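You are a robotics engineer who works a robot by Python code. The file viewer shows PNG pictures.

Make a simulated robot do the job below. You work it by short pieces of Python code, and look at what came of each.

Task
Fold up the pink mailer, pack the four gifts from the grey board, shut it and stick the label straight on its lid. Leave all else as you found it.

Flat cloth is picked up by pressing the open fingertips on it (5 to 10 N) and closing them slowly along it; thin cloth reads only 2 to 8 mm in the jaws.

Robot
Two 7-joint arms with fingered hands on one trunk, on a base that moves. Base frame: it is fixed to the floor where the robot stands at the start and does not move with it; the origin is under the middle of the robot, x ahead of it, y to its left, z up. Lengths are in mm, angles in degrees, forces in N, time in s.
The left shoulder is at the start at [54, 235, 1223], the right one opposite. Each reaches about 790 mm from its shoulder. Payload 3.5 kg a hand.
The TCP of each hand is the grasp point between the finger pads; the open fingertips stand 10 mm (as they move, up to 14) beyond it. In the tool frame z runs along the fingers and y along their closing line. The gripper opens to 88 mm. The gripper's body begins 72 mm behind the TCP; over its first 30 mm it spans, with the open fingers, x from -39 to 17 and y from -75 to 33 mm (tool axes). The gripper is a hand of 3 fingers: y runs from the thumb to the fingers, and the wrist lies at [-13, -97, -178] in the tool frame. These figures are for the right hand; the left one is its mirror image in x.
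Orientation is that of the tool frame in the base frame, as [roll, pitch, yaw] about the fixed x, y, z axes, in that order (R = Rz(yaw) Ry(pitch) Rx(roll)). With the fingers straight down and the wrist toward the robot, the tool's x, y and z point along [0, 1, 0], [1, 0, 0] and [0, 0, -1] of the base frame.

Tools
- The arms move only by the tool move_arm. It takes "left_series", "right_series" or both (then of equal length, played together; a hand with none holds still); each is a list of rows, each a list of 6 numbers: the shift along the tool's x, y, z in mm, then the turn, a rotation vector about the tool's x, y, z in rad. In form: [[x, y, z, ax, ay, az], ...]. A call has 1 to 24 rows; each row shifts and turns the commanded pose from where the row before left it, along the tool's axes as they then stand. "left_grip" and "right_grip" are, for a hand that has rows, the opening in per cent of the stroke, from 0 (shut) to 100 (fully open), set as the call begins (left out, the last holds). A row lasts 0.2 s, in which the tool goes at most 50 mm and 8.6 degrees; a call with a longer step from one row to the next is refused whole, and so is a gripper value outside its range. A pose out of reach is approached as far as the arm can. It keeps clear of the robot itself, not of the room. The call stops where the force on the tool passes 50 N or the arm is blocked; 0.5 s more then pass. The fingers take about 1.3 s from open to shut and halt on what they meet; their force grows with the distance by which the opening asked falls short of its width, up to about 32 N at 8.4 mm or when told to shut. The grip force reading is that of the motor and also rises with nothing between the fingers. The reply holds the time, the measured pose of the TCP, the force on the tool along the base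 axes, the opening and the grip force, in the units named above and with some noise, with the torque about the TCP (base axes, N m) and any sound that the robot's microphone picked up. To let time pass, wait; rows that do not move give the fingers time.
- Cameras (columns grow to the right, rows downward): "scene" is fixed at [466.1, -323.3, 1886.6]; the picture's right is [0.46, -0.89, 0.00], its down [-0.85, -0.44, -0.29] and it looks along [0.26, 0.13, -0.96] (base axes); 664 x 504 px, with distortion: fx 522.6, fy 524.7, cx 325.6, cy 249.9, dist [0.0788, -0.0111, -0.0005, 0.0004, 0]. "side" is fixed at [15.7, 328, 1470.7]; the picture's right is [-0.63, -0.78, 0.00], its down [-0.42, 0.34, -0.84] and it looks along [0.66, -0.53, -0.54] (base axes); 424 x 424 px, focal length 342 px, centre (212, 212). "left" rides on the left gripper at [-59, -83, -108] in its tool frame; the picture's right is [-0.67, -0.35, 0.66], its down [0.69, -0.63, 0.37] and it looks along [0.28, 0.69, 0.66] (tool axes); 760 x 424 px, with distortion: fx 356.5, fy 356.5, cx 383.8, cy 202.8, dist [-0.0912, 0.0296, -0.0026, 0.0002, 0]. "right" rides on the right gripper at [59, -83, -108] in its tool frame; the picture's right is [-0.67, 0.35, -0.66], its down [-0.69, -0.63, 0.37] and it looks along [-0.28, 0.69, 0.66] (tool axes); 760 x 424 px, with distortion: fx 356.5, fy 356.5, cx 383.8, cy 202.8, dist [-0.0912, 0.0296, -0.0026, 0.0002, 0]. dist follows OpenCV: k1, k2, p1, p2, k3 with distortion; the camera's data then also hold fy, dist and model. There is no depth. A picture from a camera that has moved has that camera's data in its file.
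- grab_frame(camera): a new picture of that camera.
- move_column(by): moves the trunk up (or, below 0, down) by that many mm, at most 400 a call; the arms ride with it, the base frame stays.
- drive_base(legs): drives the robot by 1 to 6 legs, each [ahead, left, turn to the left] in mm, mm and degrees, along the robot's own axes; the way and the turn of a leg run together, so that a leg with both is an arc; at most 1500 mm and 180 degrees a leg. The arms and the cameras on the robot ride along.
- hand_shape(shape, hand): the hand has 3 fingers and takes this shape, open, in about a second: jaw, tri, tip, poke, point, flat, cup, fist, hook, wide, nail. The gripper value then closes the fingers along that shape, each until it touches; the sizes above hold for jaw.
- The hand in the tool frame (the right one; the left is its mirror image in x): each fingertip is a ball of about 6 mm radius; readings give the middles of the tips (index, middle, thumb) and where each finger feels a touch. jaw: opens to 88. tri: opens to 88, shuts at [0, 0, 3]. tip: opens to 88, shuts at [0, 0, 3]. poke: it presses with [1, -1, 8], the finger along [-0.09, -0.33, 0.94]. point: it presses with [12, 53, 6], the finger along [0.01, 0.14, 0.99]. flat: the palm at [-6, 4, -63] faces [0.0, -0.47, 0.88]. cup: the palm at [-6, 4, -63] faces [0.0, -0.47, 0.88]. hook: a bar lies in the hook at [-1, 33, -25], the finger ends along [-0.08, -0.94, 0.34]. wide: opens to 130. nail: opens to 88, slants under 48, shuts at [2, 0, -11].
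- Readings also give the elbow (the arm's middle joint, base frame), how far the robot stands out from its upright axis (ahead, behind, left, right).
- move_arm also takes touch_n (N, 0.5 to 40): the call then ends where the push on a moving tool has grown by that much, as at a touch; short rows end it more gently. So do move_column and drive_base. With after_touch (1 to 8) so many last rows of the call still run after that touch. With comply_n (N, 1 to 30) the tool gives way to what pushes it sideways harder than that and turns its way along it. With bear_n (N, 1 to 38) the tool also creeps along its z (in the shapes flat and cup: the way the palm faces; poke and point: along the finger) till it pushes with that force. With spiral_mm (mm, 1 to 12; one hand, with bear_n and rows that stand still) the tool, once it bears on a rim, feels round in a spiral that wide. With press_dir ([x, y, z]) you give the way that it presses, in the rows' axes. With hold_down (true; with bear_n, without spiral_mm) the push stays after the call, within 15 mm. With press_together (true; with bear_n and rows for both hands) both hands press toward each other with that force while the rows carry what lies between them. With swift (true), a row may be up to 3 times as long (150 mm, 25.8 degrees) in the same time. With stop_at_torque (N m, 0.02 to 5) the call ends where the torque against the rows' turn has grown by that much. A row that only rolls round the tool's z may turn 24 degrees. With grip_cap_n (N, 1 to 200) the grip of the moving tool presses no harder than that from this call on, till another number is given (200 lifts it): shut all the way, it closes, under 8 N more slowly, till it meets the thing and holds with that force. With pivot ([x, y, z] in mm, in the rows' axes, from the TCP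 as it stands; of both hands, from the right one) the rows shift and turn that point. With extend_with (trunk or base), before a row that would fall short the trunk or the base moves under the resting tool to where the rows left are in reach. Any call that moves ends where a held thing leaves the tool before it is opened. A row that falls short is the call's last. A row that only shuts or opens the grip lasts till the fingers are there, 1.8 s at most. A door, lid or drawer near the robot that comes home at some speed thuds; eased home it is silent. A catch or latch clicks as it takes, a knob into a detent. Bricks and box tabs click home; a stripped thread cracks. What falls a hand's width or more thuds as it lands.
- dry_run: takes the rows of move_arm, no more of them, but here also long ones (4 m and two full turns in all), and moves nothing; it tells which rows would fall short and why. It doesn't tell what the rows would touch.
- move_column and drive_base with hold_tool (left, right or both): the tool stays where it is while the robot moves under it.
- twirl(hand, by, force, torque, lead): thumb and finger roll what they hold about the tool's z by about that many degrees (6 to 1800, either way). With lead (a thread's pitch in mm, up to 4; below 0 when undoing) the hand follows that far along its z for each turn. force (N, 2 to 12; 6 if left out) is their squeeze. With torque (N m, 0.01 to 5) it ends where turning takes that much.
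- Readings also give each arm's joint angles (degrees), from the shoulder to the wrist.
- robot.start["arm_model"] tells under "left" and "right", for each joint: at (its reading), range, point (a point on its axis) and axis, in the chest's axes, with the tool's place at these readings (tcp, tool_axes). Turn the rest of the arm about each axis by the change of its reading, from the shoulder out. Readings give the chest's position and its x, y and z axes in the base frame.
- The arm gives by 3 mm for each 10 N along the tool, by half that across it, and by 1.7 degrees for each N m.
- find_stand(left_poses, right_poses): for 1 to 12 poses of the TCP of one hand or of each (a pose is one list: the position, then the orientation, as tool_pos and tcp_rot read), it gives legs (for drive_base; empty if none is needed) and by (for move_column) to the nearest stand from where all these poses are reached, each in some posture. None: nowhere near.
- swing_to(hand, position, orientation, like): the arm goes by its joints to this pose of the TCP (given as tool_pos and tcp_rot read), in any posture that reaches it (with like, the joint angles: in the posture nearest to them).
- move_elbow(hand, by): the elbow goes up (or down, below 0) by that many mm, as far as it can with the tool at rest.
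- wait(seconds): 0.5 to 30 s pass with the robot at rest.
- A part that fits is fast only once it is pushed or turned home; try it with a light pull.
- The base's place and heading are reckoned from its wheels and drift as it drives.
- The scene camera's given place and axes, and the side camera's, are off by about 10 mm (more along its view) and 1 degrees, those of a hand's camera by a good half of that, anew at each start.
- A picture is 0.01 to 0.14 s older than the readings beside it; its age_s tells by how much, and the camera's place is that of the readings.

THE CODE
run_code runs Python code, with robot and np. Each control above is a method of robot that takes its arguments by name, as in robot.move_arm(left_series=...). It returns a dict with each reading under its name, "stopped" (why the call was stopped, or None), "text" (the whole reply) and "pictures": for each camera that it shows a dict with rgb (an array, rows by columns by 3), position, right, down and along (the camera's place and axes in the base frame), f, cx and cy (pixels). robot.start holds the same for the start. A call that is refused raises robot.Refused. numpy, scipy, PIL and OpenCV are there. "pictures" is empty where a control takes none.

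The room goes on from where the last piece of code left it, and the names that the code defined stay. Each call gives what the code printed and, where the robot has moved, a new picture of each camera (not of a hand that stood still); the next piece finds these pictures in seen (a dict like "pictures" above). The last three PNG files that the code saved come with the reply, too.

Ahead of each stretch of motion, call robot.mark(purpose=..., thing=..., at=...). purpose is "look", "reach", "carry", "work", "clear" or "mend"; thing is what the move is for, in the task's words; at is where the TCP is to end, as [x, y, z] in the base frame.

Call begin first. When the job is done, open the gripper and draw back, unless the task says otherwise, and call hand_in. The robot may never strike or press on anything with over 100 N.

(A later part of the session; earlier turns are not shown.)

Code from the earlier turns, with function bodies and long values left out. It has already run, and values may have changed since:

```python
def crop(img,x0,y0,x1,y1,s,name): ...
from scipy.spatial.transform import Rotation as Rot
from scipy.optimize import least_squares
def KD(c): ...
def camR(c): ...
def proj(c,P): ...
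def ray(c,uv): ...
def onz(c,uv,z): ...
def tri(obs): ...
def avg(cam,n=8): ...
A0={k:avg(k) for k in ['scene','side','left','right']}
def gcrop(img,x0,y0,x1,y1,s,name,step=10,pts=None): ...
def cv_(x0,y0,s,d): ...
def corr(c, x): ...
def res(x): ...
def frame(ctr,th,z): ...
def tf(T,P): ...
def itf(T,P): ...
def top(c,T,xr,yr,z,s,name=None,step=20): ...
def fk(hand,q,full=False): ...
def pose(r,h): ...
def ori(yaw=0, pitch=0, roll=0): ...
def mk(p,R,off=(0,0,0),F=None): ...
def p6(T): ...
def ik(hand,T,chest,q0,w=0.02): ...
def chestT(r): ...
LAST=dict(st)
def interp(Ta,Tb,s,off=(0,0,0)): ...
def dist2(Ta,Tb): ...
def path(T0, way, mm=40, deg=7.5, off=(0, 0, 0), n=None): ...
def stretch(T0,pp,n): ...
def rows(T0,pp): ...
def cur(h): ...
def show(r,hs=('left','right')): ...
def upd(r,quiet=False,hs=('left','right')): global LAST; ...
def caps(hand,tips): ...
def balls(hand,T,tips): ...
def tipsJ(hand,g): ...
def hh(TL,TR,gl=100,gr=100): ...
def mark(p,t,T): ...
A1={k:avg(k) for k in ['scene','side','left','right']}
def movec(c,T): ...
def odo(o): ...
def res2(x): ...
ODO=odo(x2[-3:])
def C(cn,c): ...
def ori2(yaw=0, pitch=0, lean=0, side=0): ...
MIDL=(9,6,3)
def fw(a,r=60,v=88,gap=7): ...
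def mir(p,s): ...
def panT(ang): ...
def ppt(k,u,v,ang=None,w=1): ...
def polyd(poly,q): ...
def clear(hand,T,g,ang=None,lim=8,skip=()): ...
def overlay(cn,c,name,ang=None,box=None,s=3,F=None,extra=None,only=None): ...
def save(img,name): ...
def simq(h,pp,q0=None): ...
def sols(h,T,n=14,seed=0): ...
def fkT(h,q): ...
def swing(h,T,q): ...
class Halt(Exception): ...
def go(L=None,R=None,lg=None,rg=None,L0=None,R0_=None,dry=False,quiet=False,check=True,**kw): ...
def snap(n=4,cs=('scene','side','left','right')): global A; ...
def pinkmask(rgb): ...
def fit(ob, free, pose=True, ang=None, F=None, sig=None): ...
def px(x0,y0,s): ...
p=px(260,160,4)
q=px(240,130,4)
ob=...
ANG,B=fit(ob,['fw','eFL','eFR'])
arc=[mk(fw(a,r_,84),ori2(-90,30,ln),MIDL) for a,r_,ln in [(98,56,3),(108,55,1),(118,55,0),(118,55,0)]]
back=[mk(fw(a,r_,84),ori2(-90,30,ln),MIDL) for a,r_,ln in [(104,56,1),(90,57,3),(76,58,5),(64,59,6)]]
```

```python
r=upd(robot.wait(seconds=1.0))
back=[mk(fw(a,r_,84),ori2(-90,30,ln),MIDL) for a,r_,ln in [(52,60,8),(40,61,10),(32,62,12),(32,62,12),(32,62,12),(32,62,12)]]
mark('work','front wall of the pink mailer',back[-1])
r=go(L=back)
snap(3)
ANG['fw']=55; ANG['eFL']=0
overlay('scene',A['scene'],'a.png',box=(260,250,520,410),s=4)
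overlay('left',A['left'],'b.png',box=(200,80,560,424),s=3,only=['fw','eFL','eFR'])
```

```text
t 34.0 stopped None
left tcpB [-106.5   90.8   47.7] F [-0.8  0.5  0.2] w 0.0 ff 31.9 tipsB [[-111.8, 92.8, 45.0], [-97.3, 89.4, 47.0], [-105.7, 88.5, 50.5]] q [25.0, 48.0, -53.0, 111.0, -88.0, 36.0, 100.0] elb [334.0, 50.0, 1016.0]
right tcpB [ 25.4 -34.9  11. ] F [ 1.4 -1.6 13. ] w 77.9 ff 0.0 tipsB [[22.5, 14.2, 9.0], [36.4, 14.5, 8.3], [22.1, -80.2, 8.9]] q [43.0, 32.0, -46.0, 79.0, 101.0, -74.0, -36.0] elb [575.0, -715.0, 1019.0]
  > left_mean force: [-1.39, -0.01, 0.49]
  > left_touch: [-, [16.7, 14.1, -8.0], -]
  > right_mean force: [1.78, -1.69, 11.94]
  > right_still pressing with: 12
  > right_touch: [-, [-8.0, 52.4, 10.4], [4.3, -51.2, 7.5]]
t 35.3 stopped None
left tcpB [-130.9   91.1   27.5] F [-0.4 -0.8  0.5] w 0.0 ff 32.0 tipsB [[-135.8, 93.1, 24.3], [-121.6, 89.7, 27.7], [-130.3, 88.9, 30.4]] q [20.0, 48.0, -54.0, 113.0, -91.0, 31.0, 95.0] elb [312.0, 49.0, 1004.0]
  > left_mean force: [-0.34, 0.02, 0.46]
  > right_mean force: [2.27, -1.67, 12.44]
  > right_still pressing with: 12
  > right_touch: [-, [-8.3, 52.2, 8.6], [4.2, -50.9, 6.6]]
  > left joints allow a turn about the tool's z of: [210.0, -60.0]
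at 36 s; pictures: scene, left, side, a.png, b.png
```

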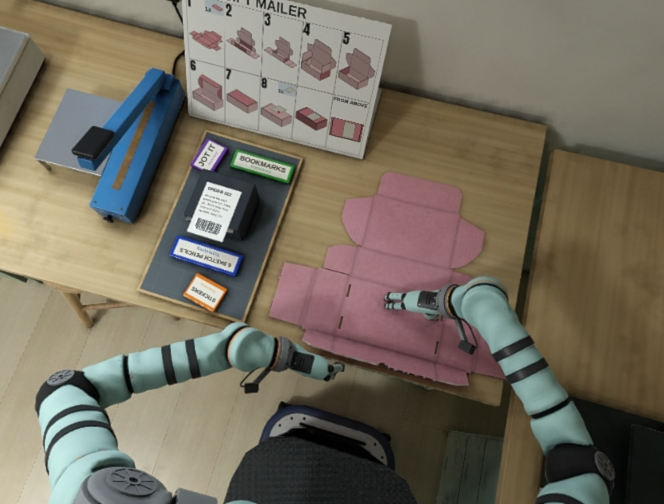

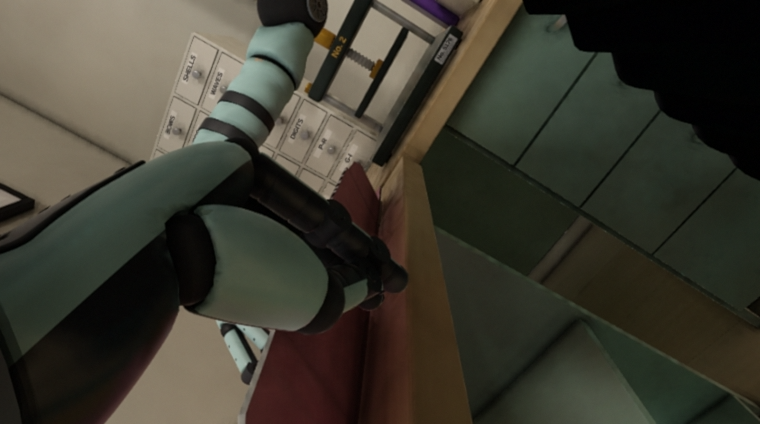

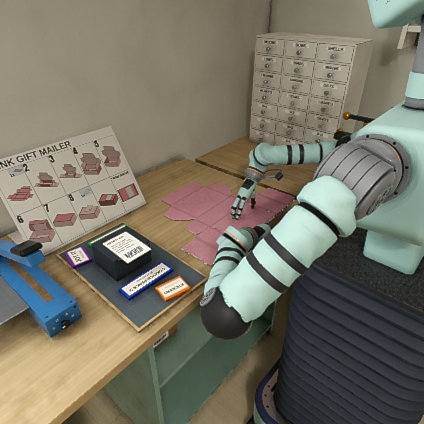

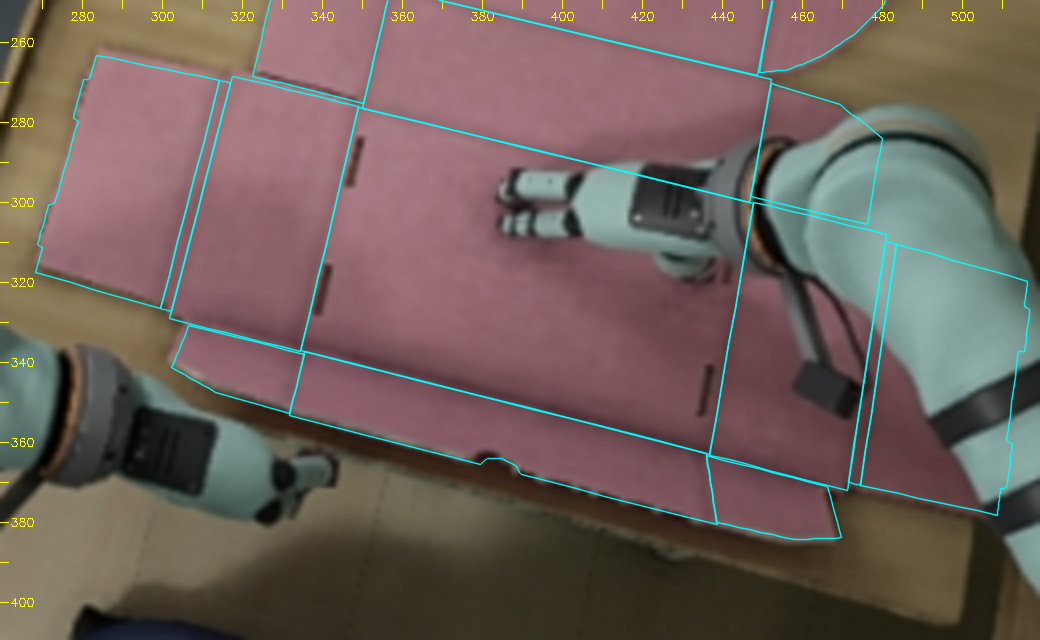

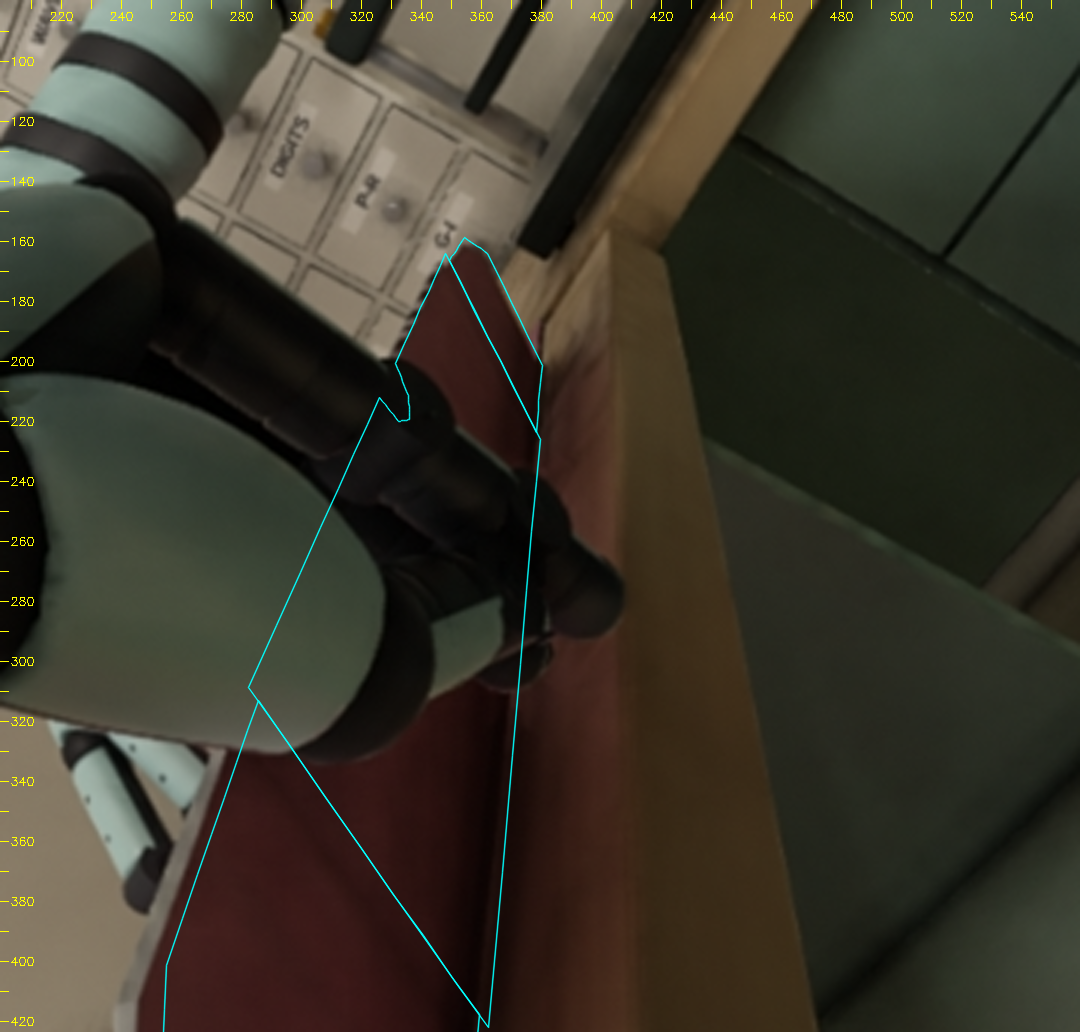

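```python
B=B@frame((0.7,0),-0.3,0)
seq=[(45,60,80,10),(60,58,74,8),(75,56,68,6),(90,54,64,4),(104,53,62,2),(118,52,62,0),(132,52,62,0),(144,52,62,0),(153,52,62,0),(160,52,62,0),(160,52,62,0)]
arc=[mk(fw(a,r_,v_,7.5),ori2(-90,30,ln),MIDL) for a,r_,v_,ln in seq]
back=[mk(fw(a,r_,v_,7.5),ori2(-90,30,ln),MIDL) for a,r_,v_,ln in [(145,53,62,0),(128,54,62,0),(110,56,64,0),(92,58,66,2),(76,60,70,4),(60,62,76,6)]]
print([hh(T,cur('right'),0,LAST['right_fingertips']) for T in arc[-4:]],clear('left',arc[-1],0,{**ANG,'fw':160}),clear('right',cur('right'),LAST['right_fingertips'],{**ANG,'fw':165},lim=20))
mark('work','front wall of the pink mailer',arc[-1])
r=go(L=arc+[arc[-1]])
snap(2,('scene','left','right')); Ax=dict(A)
ANG['fw']=160
overlay('scene',A['scene'],'a.png',box=(260,250,520,410),s=4)
r=go(L=back)
snap(3); ANG['fw']=90
overlay('scene',A['scene'],'b.png',box=(260,250,520,410),s=4)
overlay('left',A['left'],'c.png',box=(200,80,560,424),s=3,only=['fw','eFL','eFR'])
```

```text
[(52, 'midD', 'idxP'), (47, 'midP', 'idxP'), (43, 'midP', 'idxP'), (43, 'midP', 'idxP')] [('fw', 'thD', -3.0)] [('floor', 'thD', -0.8), ('fw', 'idxD', 13.7), ('oR', 'thD', 19.4), ('table', 'thD', 1.2)]
t 39.3 stopped None
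left tcpB [-35.1  67.3  35.2] F [-14.4   1.8  25.6] w 0.0 ff 32.0 tipsB [[-40.6, 69.3, 33.0], [-26.2, 66.1, 36.5], [-33.5, 64.5, 38.0]] q [35.0, 38.0, -52.0, 89.0, -79.0, 48.0, 89.0] elb [400.0, 4.0, 1006.0]
  > left_mean force: [-14.39, -1.43, 25.58]
  > left_touch: [-, [10.1, -0.8, 4.5], -]
  > right_mean force: [4.08, 0.48, 10.4]
  > right_still pressing with: 12
  > right_touch: [-, [-6.4, 55.4, 9.3], [3.5, -51.5, 6.6]]
  > left joints allow a turn about the tool's z of: [230.0, -20.0]
t 41.9 stopped None
left tcpB [-107.1   83.3   40. ] F [-0.1 -0.5 -0.9] w 0.0 ff 31.3 tipsB [[-112.3, 85.4, 37.4], [-97.7, 82.4, 39.3], [-105.7, 80.5, 42.9]] q [26.0, 47.0, -55.0, 109.0, -88.0, 36.0, 99.0] elb [345.0, 44.0, 1012.0]
  > right_still pressing with: 12
  > right_touch: [-, [-7.9, 52.1, 10.1], [2.1, -51.1, 7.7]]
  > left joints allow a turn about the tool's z of: [220.0, -10.0]
at 43 s; pictures: scene, left, side, a.png, b.png, c.png
```

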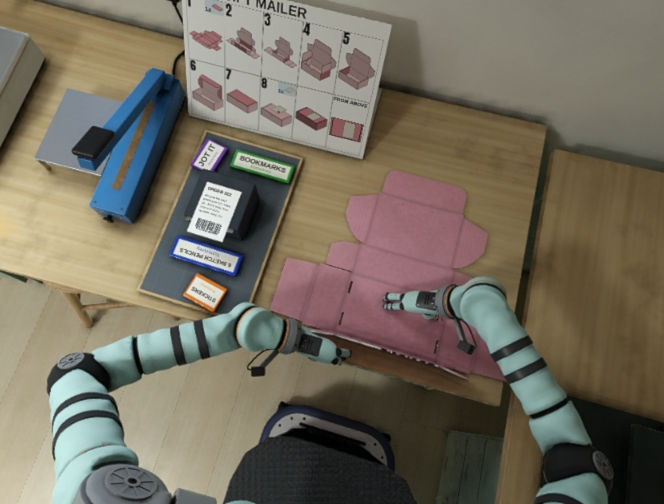

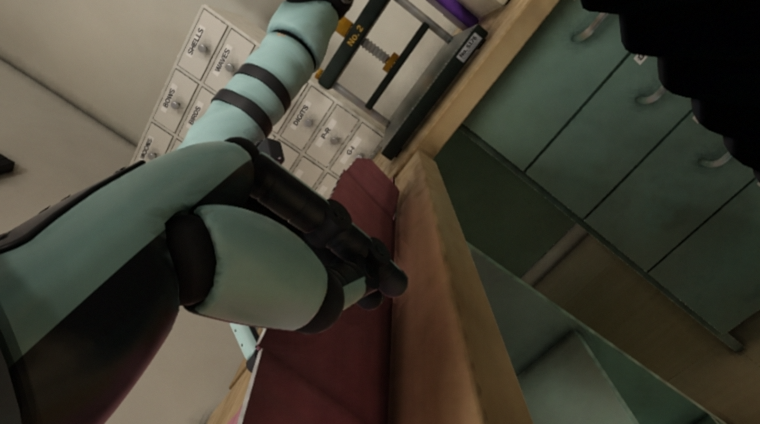

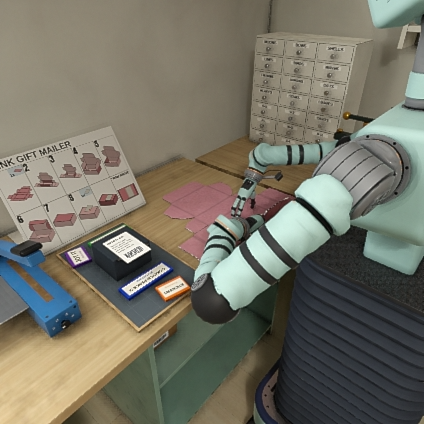

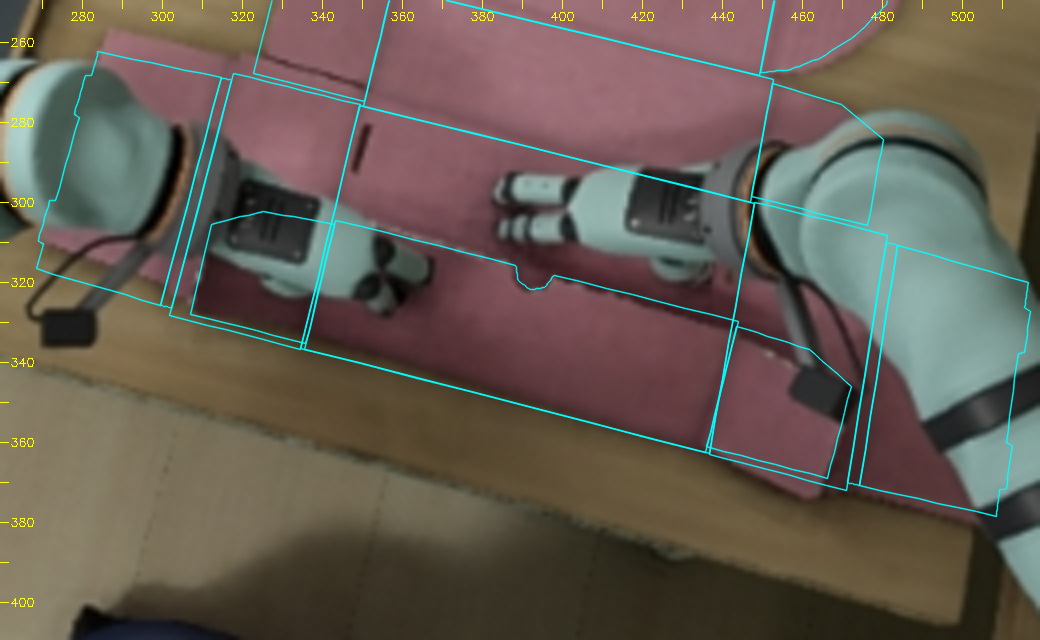

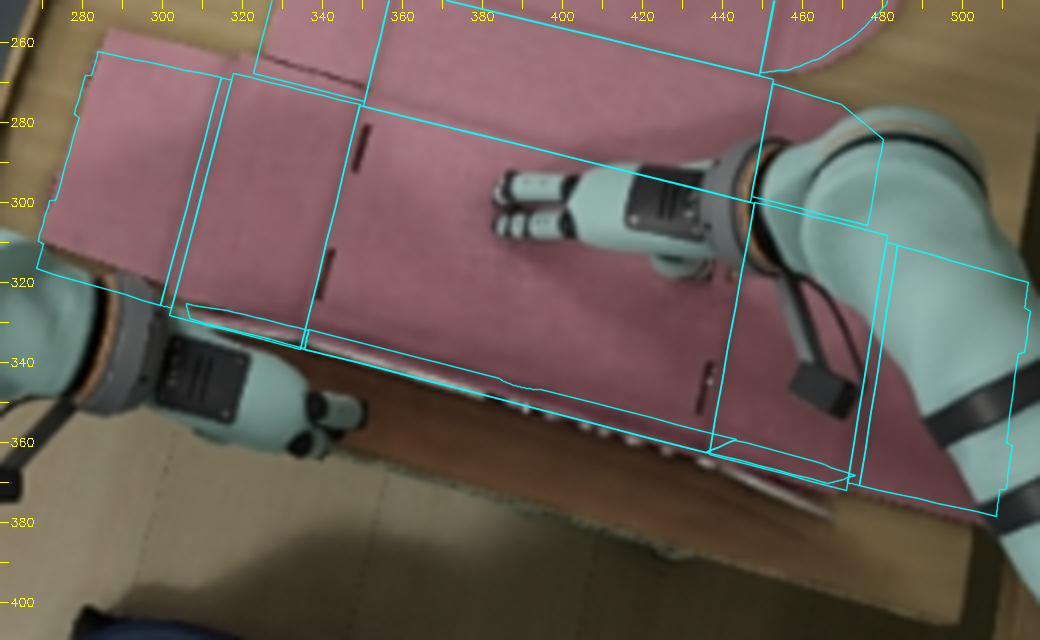

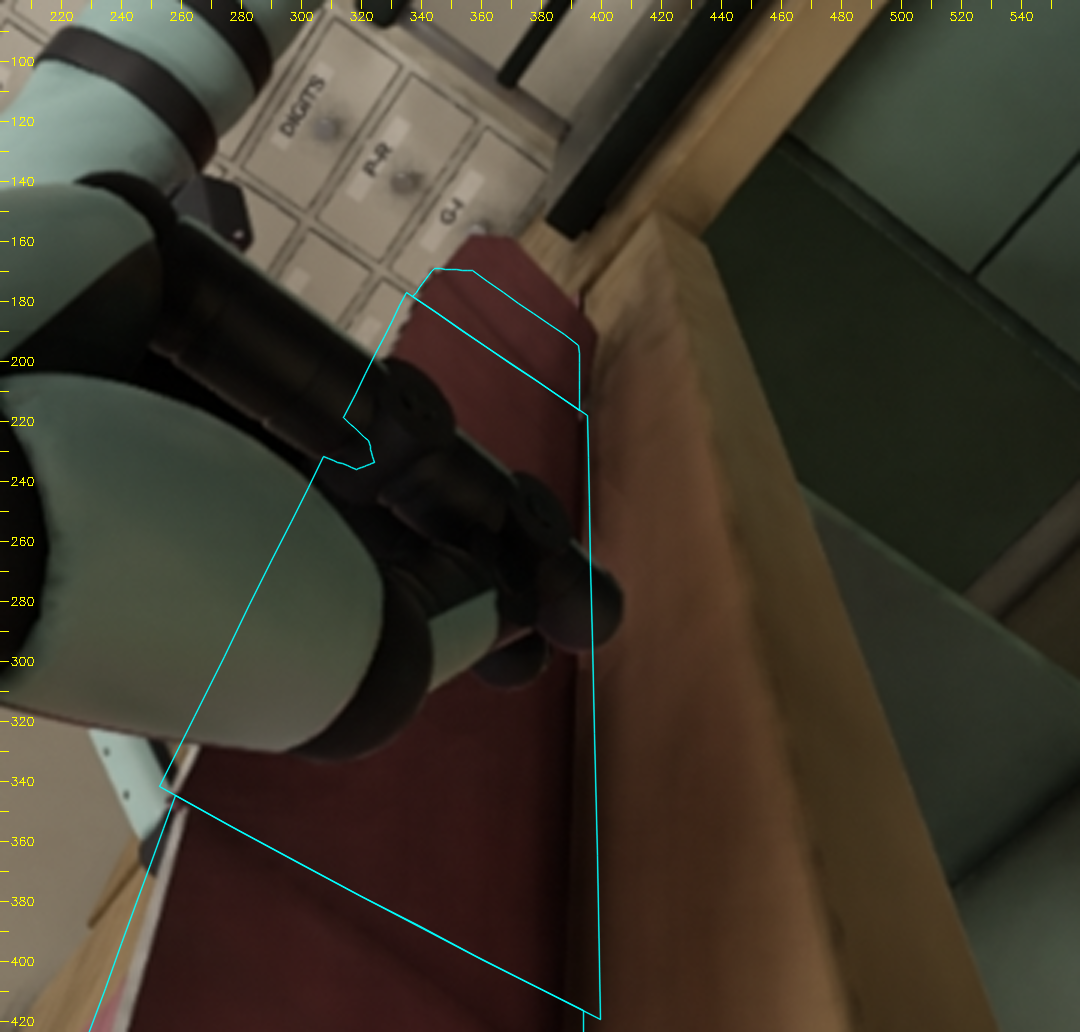

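```python
gcrop(Ax['right']['rgb'],0,0,500,424,2,'a.png',20)
gcrop(Ax['left']['rgb'],260,0,760,424,2,'b.png',20)
im1=gcrop(Ax['scene']['rgb'],260,250,520,400,4,None); im2=gcrop(A['scene']['rgb'],260,250,520,400,4,None); save(np.vstack([im1,im2]),'c.png')
```

```text
at 43 s; pictures: a.png, b.png, c.png
```

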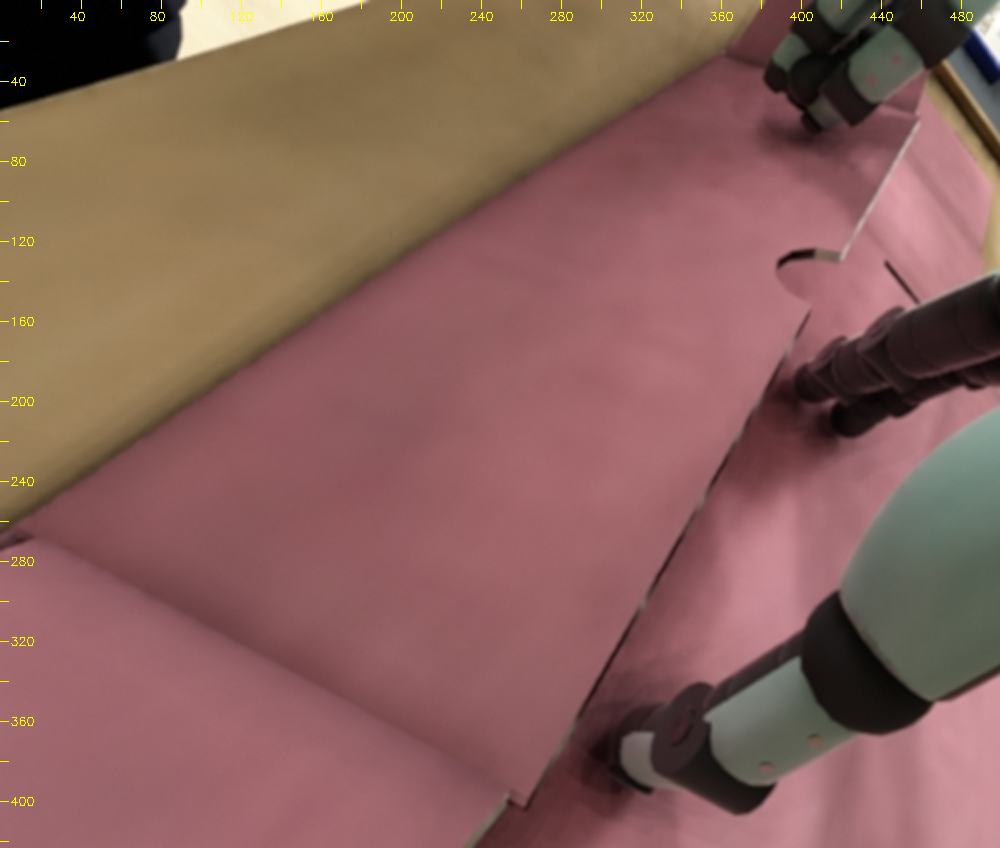

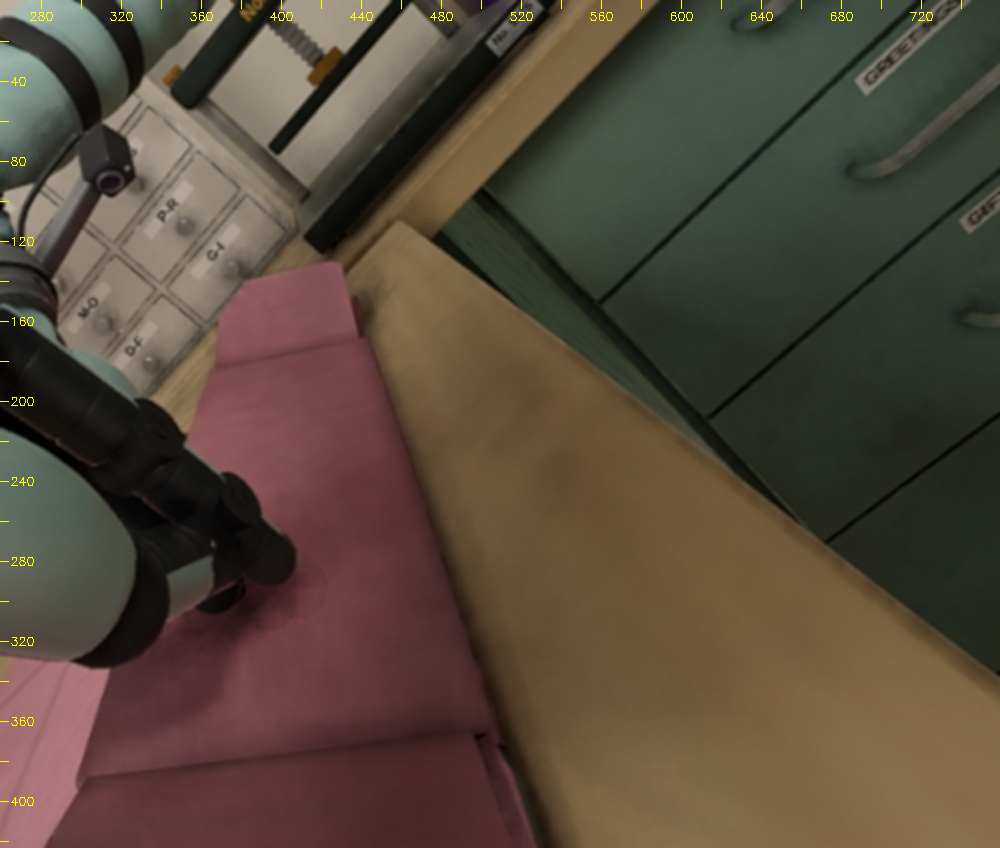

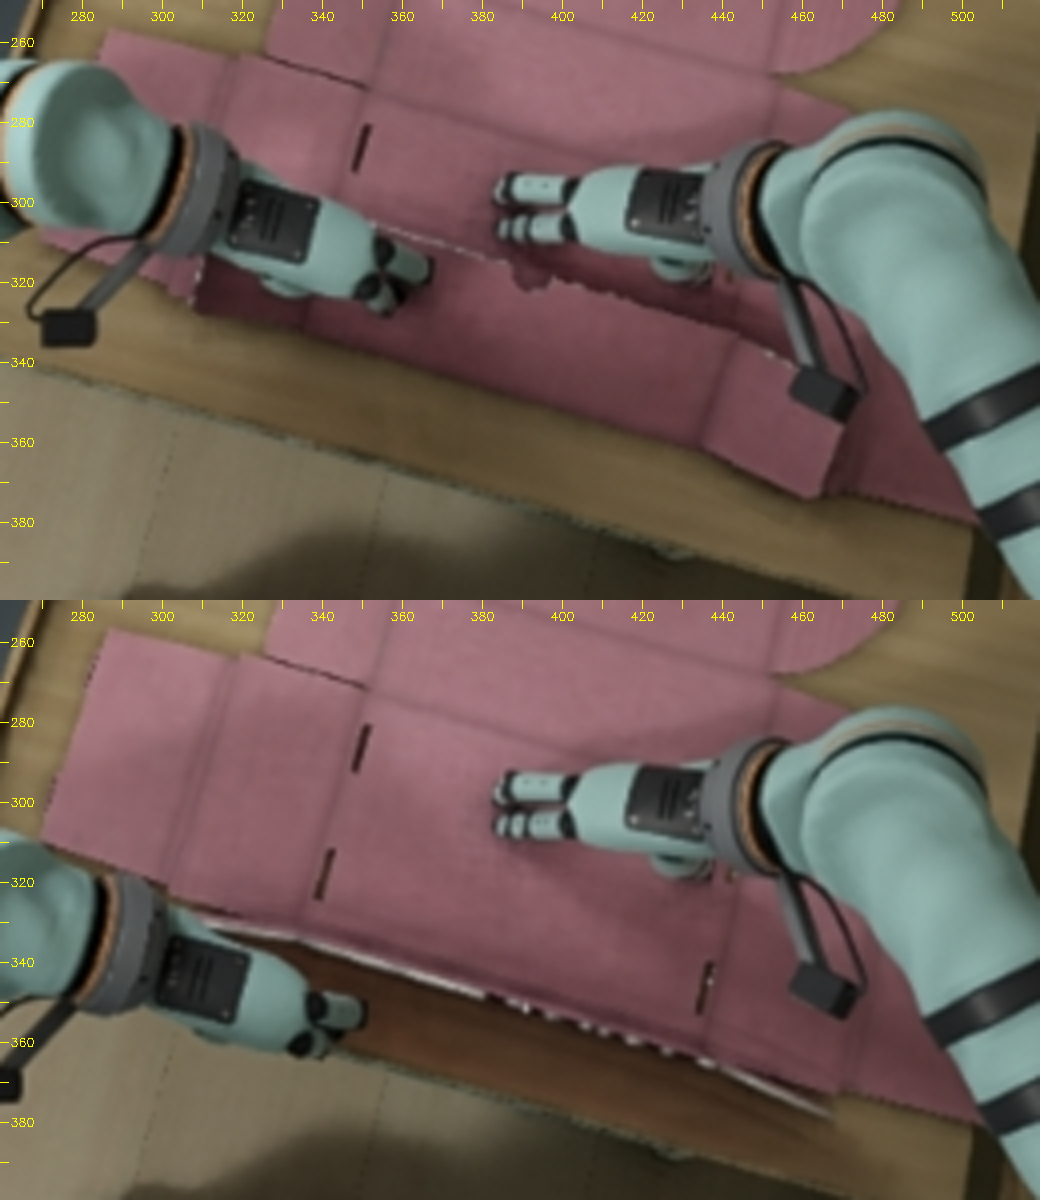

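```python
p=px(260,250,4); p2=lambda X,Y:p(X,Y-600)
Asave=A
ob=[('scene','floor',(35,101.5),p2(362,748)),('scene','floor',(-35,101.5),p2(325,874)),('scene','floor',(-35,-101.5),p2(705,988)),('scene','iL',(60.5,251),p2(110,628)),('scene','iL',(-60.5,251),p2(42,840)),('scene','lid',(137,-98.5),p2(775,673)),
 ('scene','fw',(-135.3,-105),p2(712,1063)),('scene','fw',(-135.3,10),p2(485,995)),('scene','eFR',(-117.5,-167),p2(830,1117)),('scene','eFL',(-130.5,142.5),p2(232,925))]
ANG['fw']=80
ANG,B=fit(ob,['fw','eFL','eFR'])
A=Ax; q=px(0,0,2); w=px(260,0,2)
ob=[('right','fw',(-135.3,-105),q(527,807)),('right','fw',(-135.3,105),q(918,120)),('right','fw',(-135.3,10),q(842,258)),('left','fw',(-135.3,105),w(78,785)),('left','fw',(-135.3,-105),w(213,368)),('left','eFR',(-69.5,-166.5),w(340,262)),('scene','eFR',(-69.5,-166.5),p(817,498)),('scene','eFL',(-69.5,166.5),p(195,312))]
_=fit(ob,['fw','eFL','eFR'],pose=False,ang={**ANG,'fw':150}); A=Asave
overlay('right',A['right'],'a.png',s=1.5 if 0 else 1)
overlay('left',A['left'],'b.png',box=(200,80,560,424),s=3,only=['fw','eFL','eFR'])
```

```text
shift [ 4.8  0.8 -2.4] {'fw': np.float64(78.1), 'eFL': np.float64(-7.8), 'eFR': np.float64(-8.7)} res [[-0.1, -0.1], [0.1, -0.1], [0.1, -0.1], [-0.3, -0.5], [-0.9, -0.3], [-1.0, 0.4], [2.4, 0.5], [0.6, -0.3], [1.5, 0.4], [-2.3, -0.2]]
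shift [0. 0. 0.] {'fw': np.float64(143.9), 'eFL': np.float64(-22.6), 'eFR': np.float64(-18.7)} res [[-2.6, 0.7], [1.0, 0.3], [-0.8, 1.1], [1.4, -2.6], [0.4, -1.1], [2.1, 0.0], [0.1, 0.5], [-1.2, 0.3]]
at 43 s; pictures: a.png, b.png
```

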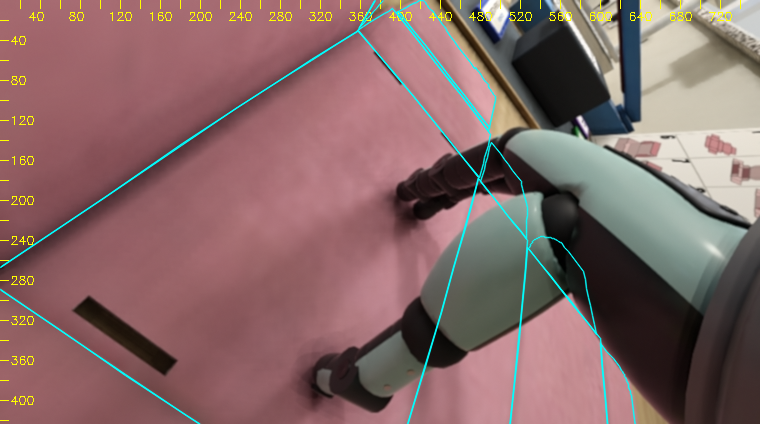

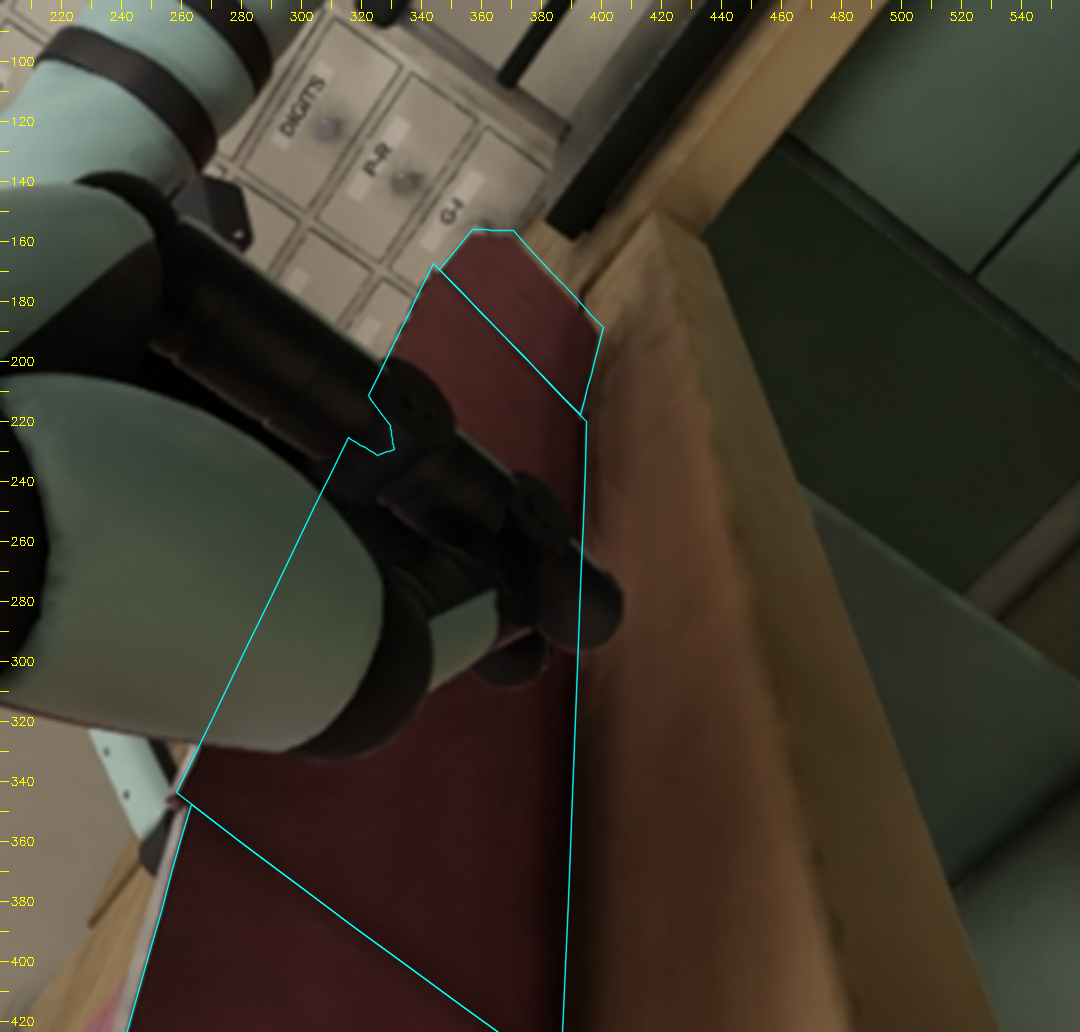

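```python
print(B[:3,3],np.degrees(np.arctan2(B[1,0],B[0,0])))
def cup(hand,rho=0,tau=0,yaw=0):
    # hand from its own side, fingers toward the middle; rho 0: thumb toward the robot, 90: palm up; tau: fingers dip; yaw>0: fingers point further back
    s=1 if hand=='right' else -1
    z=np.array([0,s,0.]); y=np.array([1.,0,0]); R=np.c_[np.cross(y,z),y,z]
    R=Rot.from_euler('y',rho,degrees=True).as_matrix()@R
    return Rot.from_euler('z',-s*yaw,degrees=True).as_matrix()@Rot.from_euler('x',-s*tau,degrees=True).as_matrix()@R
def bwp(a,r,v,gap):
    A_=np.radians(a); return np.array([66.5+r*np.cos(A_)+gap*np.sin(A_),v,1+r*np.sin(A_)-gap*np.cos(A_)])
for h,s in (('left',1),('right',-1)):
    off=(2*s,50,3)
    PP=[mk((153,s*170,10),cup(h,90,8),off),mk((153,s*88,10),cup(h,90,5),off)]+[mk(bwp(a,86,s*88,7),cup(h,rho,tau),off) for a,rho,tau in [(30,62,5),(60,32,5),(90,5,8),(120,0,12),(140,0,15)]]
    ss=sols(h,PP[1],10)
    print(h,[np.round(np.linalg.norm(tf(T,(13*s,-97,-178))-tf(chestT(LAST),(57.5,237*s,16.7)))) for T in PP])
    for x_ in ss: print(x_)
```

```text
[ 710.71723209 -372.64819208  800.5       ] 9.9419252298049
left [np.float64(592.0), np.float64(594.0), np.float64(523.0), np.float64(465.0), np.float64(445.0), np.float64(421.0), np.float64(412.0)]
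right [np.float64(601.0), np.float64(593.0), np.float64(522.0), np.float64(466.0), np.float64(448.0), np.float64(425.0), np.float64(415.0)]
at 43 s; pictures: none, as the robot has not moved
```

```python
B2=B@frame((-35,0),0,0)
for h,s in (('left',1),('right',-1)):
    off=(2*s,50,3)
    PP=[mk((153,s*170,10),cup(h,90,8),off,B2),mk((153,s*88,10),cup(h,90,5),off,B2)]+[mk(bwp(a,86,s*88,7),cup(h,rho,tau),off,B2) for a,rho,tau in [(30,62,5),(60,32,5),(90,5,8),(120,0,12),(140,0,15)]]
    ss=sols(h,PP[1],12); print(h,LAST[h+'_joint angles'])
    for x_ in ss: print(x_)
    print(' pinch')
    for x_ in sols(h,mk((-78,0,52),ori(0,0)),8): print(x_)
```

```text
left [26.1, 47.0, -54.6, 109.1, -87.6, 35.5, 99.4]
([-174, 226, 220], [53, -7, 39, 46, 163, 114, -137], 1)
([-174, 226, 220], [53, -7, 39, 46, 163, 114, -137], 1)
([-166, 325, 228], [51, 18, -27, 46, -121, 86, -108], 41)
([-153, 346, 252], [55, 25, -47, 46, 125, -75, 117], 39)
([-137, 356, 286], [63, 30, -72, 47, 147, -64, 109], 17)
([-134, 356, 291], [64, 30, -75, 47, -64, 63, -107], 44)
([-131, 356, 297], [66, 31, -80, 47, 154, -61, 105], 9)
([-131, 356, 298], [66, 31, -80, 47, 155, -61, 104], 8)
([-122, 351, 317], [71, 31, -94, 47, -41, 57, -113], 44)
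([-103, 317, 358], [84, 26, -129, 46, -145, -56, 78], 17)
([-102, 310, 361], [85, 25, -134, 46, -139, -57, 76], 13)
 pinch
([-407, 153, 134], [2, -22, -37, 105, -8, -98, 56], 1)
([-407, 153, 134], [2, -22, -37, 105, -8, -98, 56], 1)
([-407, 153, 134], [2, -22, -37, 105, -8, -98, 56], 1)
([-407, 153, 134], [2, -22, -37, 105, -8, -98, 56], 1)
([-165, 300, 224], [55, 16, -77, 107, 153, 121, -129], 11)
([-138, 296, 263], [64, 18, -84, 107, 163, 116, -117], 1)
([-138, 296, 263], [64, 18, -84, 107, 163, 116, -117], 1)
right [43.3, 31.8, -45.8, 79.1, 101.3, -73.9, -35.8]
([-169, -188, 216], [51, 2, 40, 46, 163, 123, -146], 1)
([-169, -188, 216], [51, 2, 40, 46, 163, 123, -146], 1)
([-172, -285, 233], [48, 27, -24, 46, -119, 93, -117], 43)
([-162, -306, 259], [52, 34, -46, 46, 133, -81, 113], 31)
([-147, -316, 291], [60, 39, -70, 47, 152, -71, 104], 11)
([-145, -315, 295], [61, 39, -72, 47, -64, 70, -116], 44)
([-143, -315, 300], [62, 39, -76, 47, 159, -69, 101], 5)
([-142, -315, 302], [63, 39, -78, 47, 160, -68, 100], 4)
([-133, -311, 319], [68, 40, -91, 47, -43, 65, -122], 44)
([-110, -282, 358], [80, 36, -126, 46, -147, -64, 76], 16)
([-108, -276, 361], [81, 35, -131, 46, -142, -64, 75], 16)
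 pinch
([-438, -75, 133], [-7, -22, -26, 118, -5, -94, 38], 1)
([-438, -75, 133], [-7, -22, -26, 118, -5, -94, 38], 1)
([-438, -75, 133], [-7, -22, -26, 118, -5, -94, 38], 1)
([-438, -75, 133], [-7, -22, -26, 118, -5, -94, 38], 1)
([-180, -300, 230], [49, 32, -75, 120, 154, 117, -128], 9)
([-146, -295, 276], [60, 34, -85, 120, 163, 112, -114], 1)
([-146, -295, 276], [60, 34, -85, 120, 163, 112, -114], 1)
at 43 s; pictures: none, as the robot has not moved
```

```python
gcrop(A1['scene']['rgb'],150,125,310,330,6,'a.png')
gcrop(A0['left']['rgb'],335,130,600,390,4,'b.png')
gcrop(A1['side']['rgb'],55,215,200,310,8,'c.png')
```

```text
at 43 s; pictures: a.png, b.png, c.png
```

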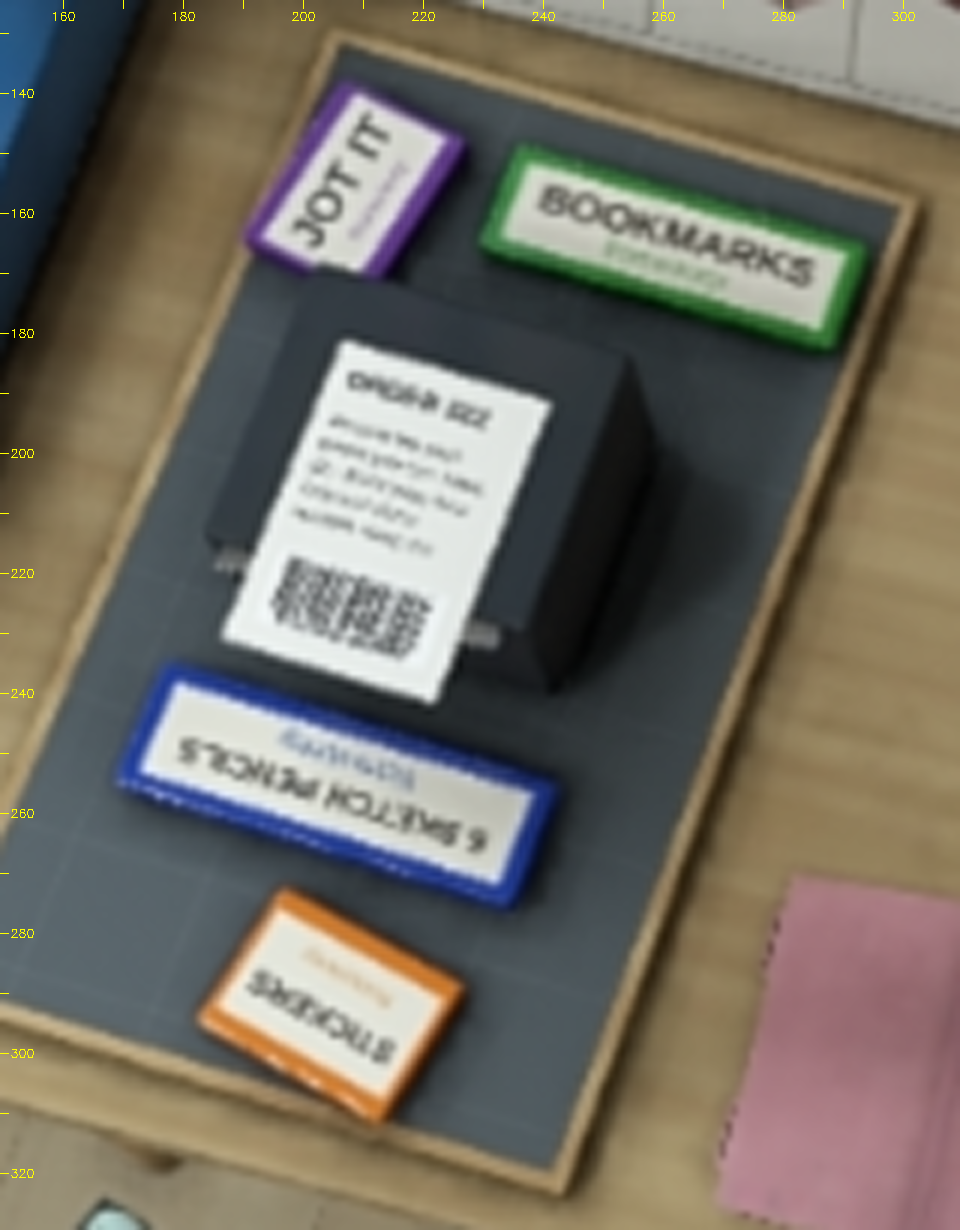

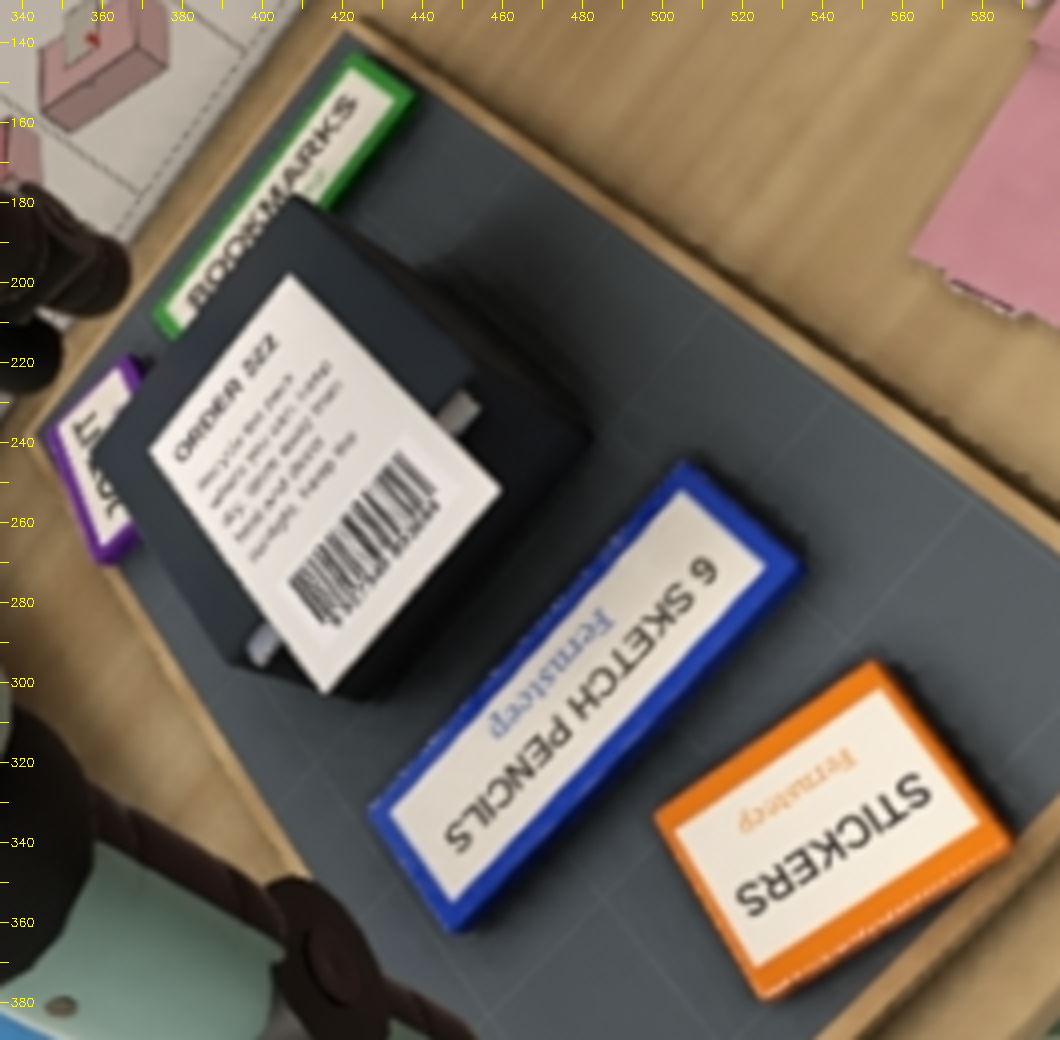

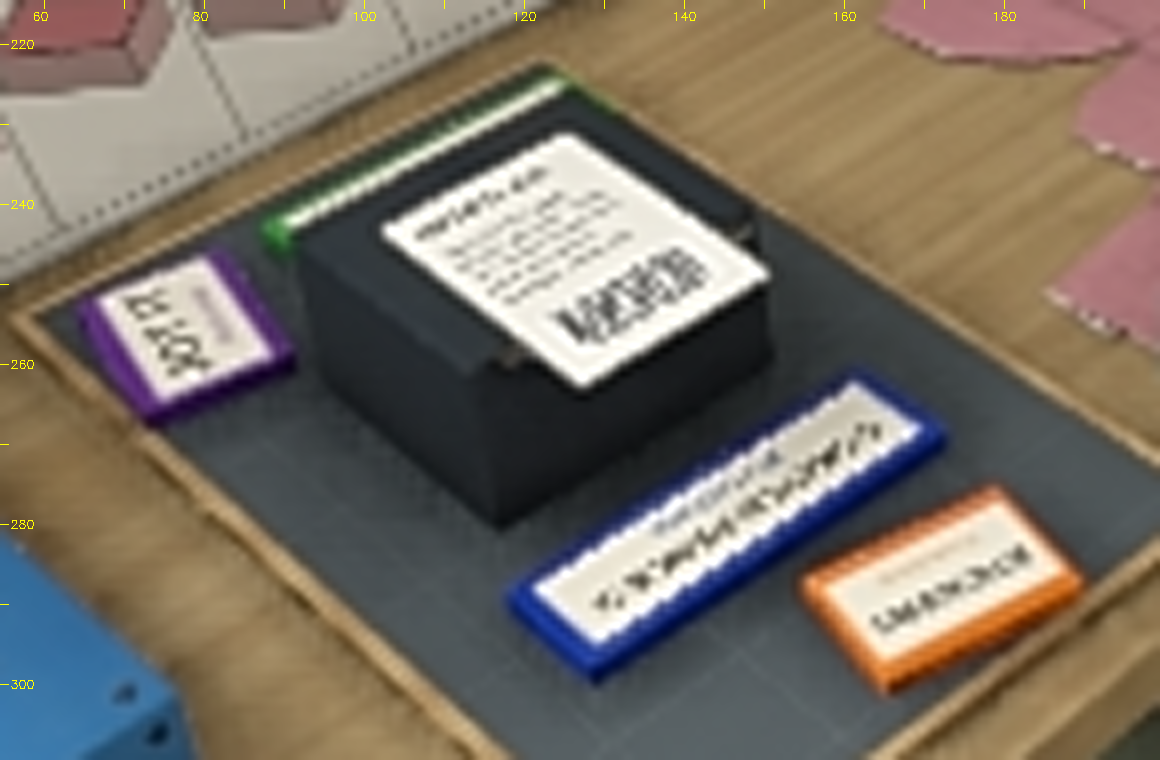

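```python
a_=px(150,125,6); b_=px(335,130,4); c_=px(55,215,8)
cs=C('scene',A1['scene']); cd=C('side',A1['side']); cl=movec(C('left',A0['left']),ODO)
G={'labBL':((341,340),(149,451),(381,231)),'labBR':((554,404),(290,274),(567,132)),'labFR':((437,705),(502,491),(771,275)),'labFL':((221,638),(325,694),(583,389)),
'penBL':((177,680),(389,815),(531,597)),'penBR':((534,795),(682,490),(857,379)),'penFR':((500,886),(767,566),(925,427)),'penFL':((138,769),(454,902),(598,646)),
'stiBL':((279,904),(674,830),(816,591)),'stiBR':((447,1002),(881,687),(988,501)),'stiFR':((378,1098),(980,821),(1061,566)),'stiFL':((210,997),(757,967),(885,662)),
'bokBL':((528,163),(165,312),(279,216)),'bokBR':((848,255),(362,66),(553,77)),'bokFR':((818,332),(396,97),None),'bokFL':((494,238),None,None),
'jotBL':((357,90),(54,429),(94,297)),'jotBR':((451,138),(122,367),(205,257)),'jotFL':((266,238),(105,549),(165,405)),'jotFR':(None,None,(279,357)),
'disFRtop':((526,631),(472,376),(752,208)),'disBRtop':((625,350),(295,193),None),'disFLtop':((207,540),(229,661),(465,375)),'disFRbot':((553,692),(594,436),(773,358)),
'brdFR':((571,1195),None,None),'brdBR':((922,197),(353,15),(545,52))}
GP={}
for k,(s1,s2,s3) in G.items():
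    o=[(c,np.array(f(*s))) for c,f,s in ((cs,a_,s1),(cl,b_,s2),(cd,c_,s3)) if s]
    if len(o)>1:
        P_,e=tri(o); GP[k]=P_; print(k,np.round(P_,1),np.round(itf(B,P_),1),np.abs(e).max())
```

```text
labBL [776.8  94.3 884.4] [145.7 448.5  83.9] 0.6
labBR [789.4  18.5 883.9] [145.  371.6  83.4] 0.9
labFR [6.767e+02 8.000e-01 8.821e+02] [ 30.9 373.8  81.6] 1.6
labFL [664.7  76.4 882.1] [ 32.2 450.3  81.6] 1.5
penBL [656.3 108.6 816.4] [ 29.5 483.4  15.9] 1.4
penBR [675.2 -26.9 821. ] [ 24.7 346.7  20.5] 0.8
penFR [640.9 -32.4 820.2] [-10.  347.1  19.7] 1.3
penFL [621.4 102.1 818.5] [ -6.  483.1  18. ] 0.9
stiBL [601.7  34.3 815. ] [-37.1 419.6  14.5] 0.5
stiBR [599.  -33.9 814.9] [-51.6 352.9  14.4] 1.3
stiFR [557.8 -32.6 819.3] [-91.9 361.4  18.8] 0.4
stiFL [560.8  35.3 818.2] [-77.2 427.7  17.7] 0.8
bokBL [890.7  96.3 819.3] [258.3 430.8  18.8] 0.6
bokBR [913.4 -29.3 815.9] [258.9 303.2  15.4] 1.6
bokFR [877.5 -35.  821.6] [222.6 303.8  21.1] 0.2
jotBL [887.4 168.2 820. ] [267.4 502.2  19.5] 0.7
jotBR [887.1 127.1 817.7] [260.  461.8  17.2] 0.4
jotFL [819.4 168.5 816.8] [200.5 514.3  16.3] 1.2
disFRtop [712.4 -11.9 881.7] [ 64.  355.   81.2] 1.8
disBRtop [818.1   4.4 881.6] [170.8 352.9  81.1] 0.6
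disFLtop [694.8 101.1 880.3] [ 66.1 469.4  79.8] 1.7
disFRbot [713.1 -13.3 812.7] [ 64.4 353.5  12.2] 0.3
brdBR [951.3 -40.3 804.4] [294.3 285.8   3.9] 0.4
at 43 s; pictures: none, as the robot has not moved
```

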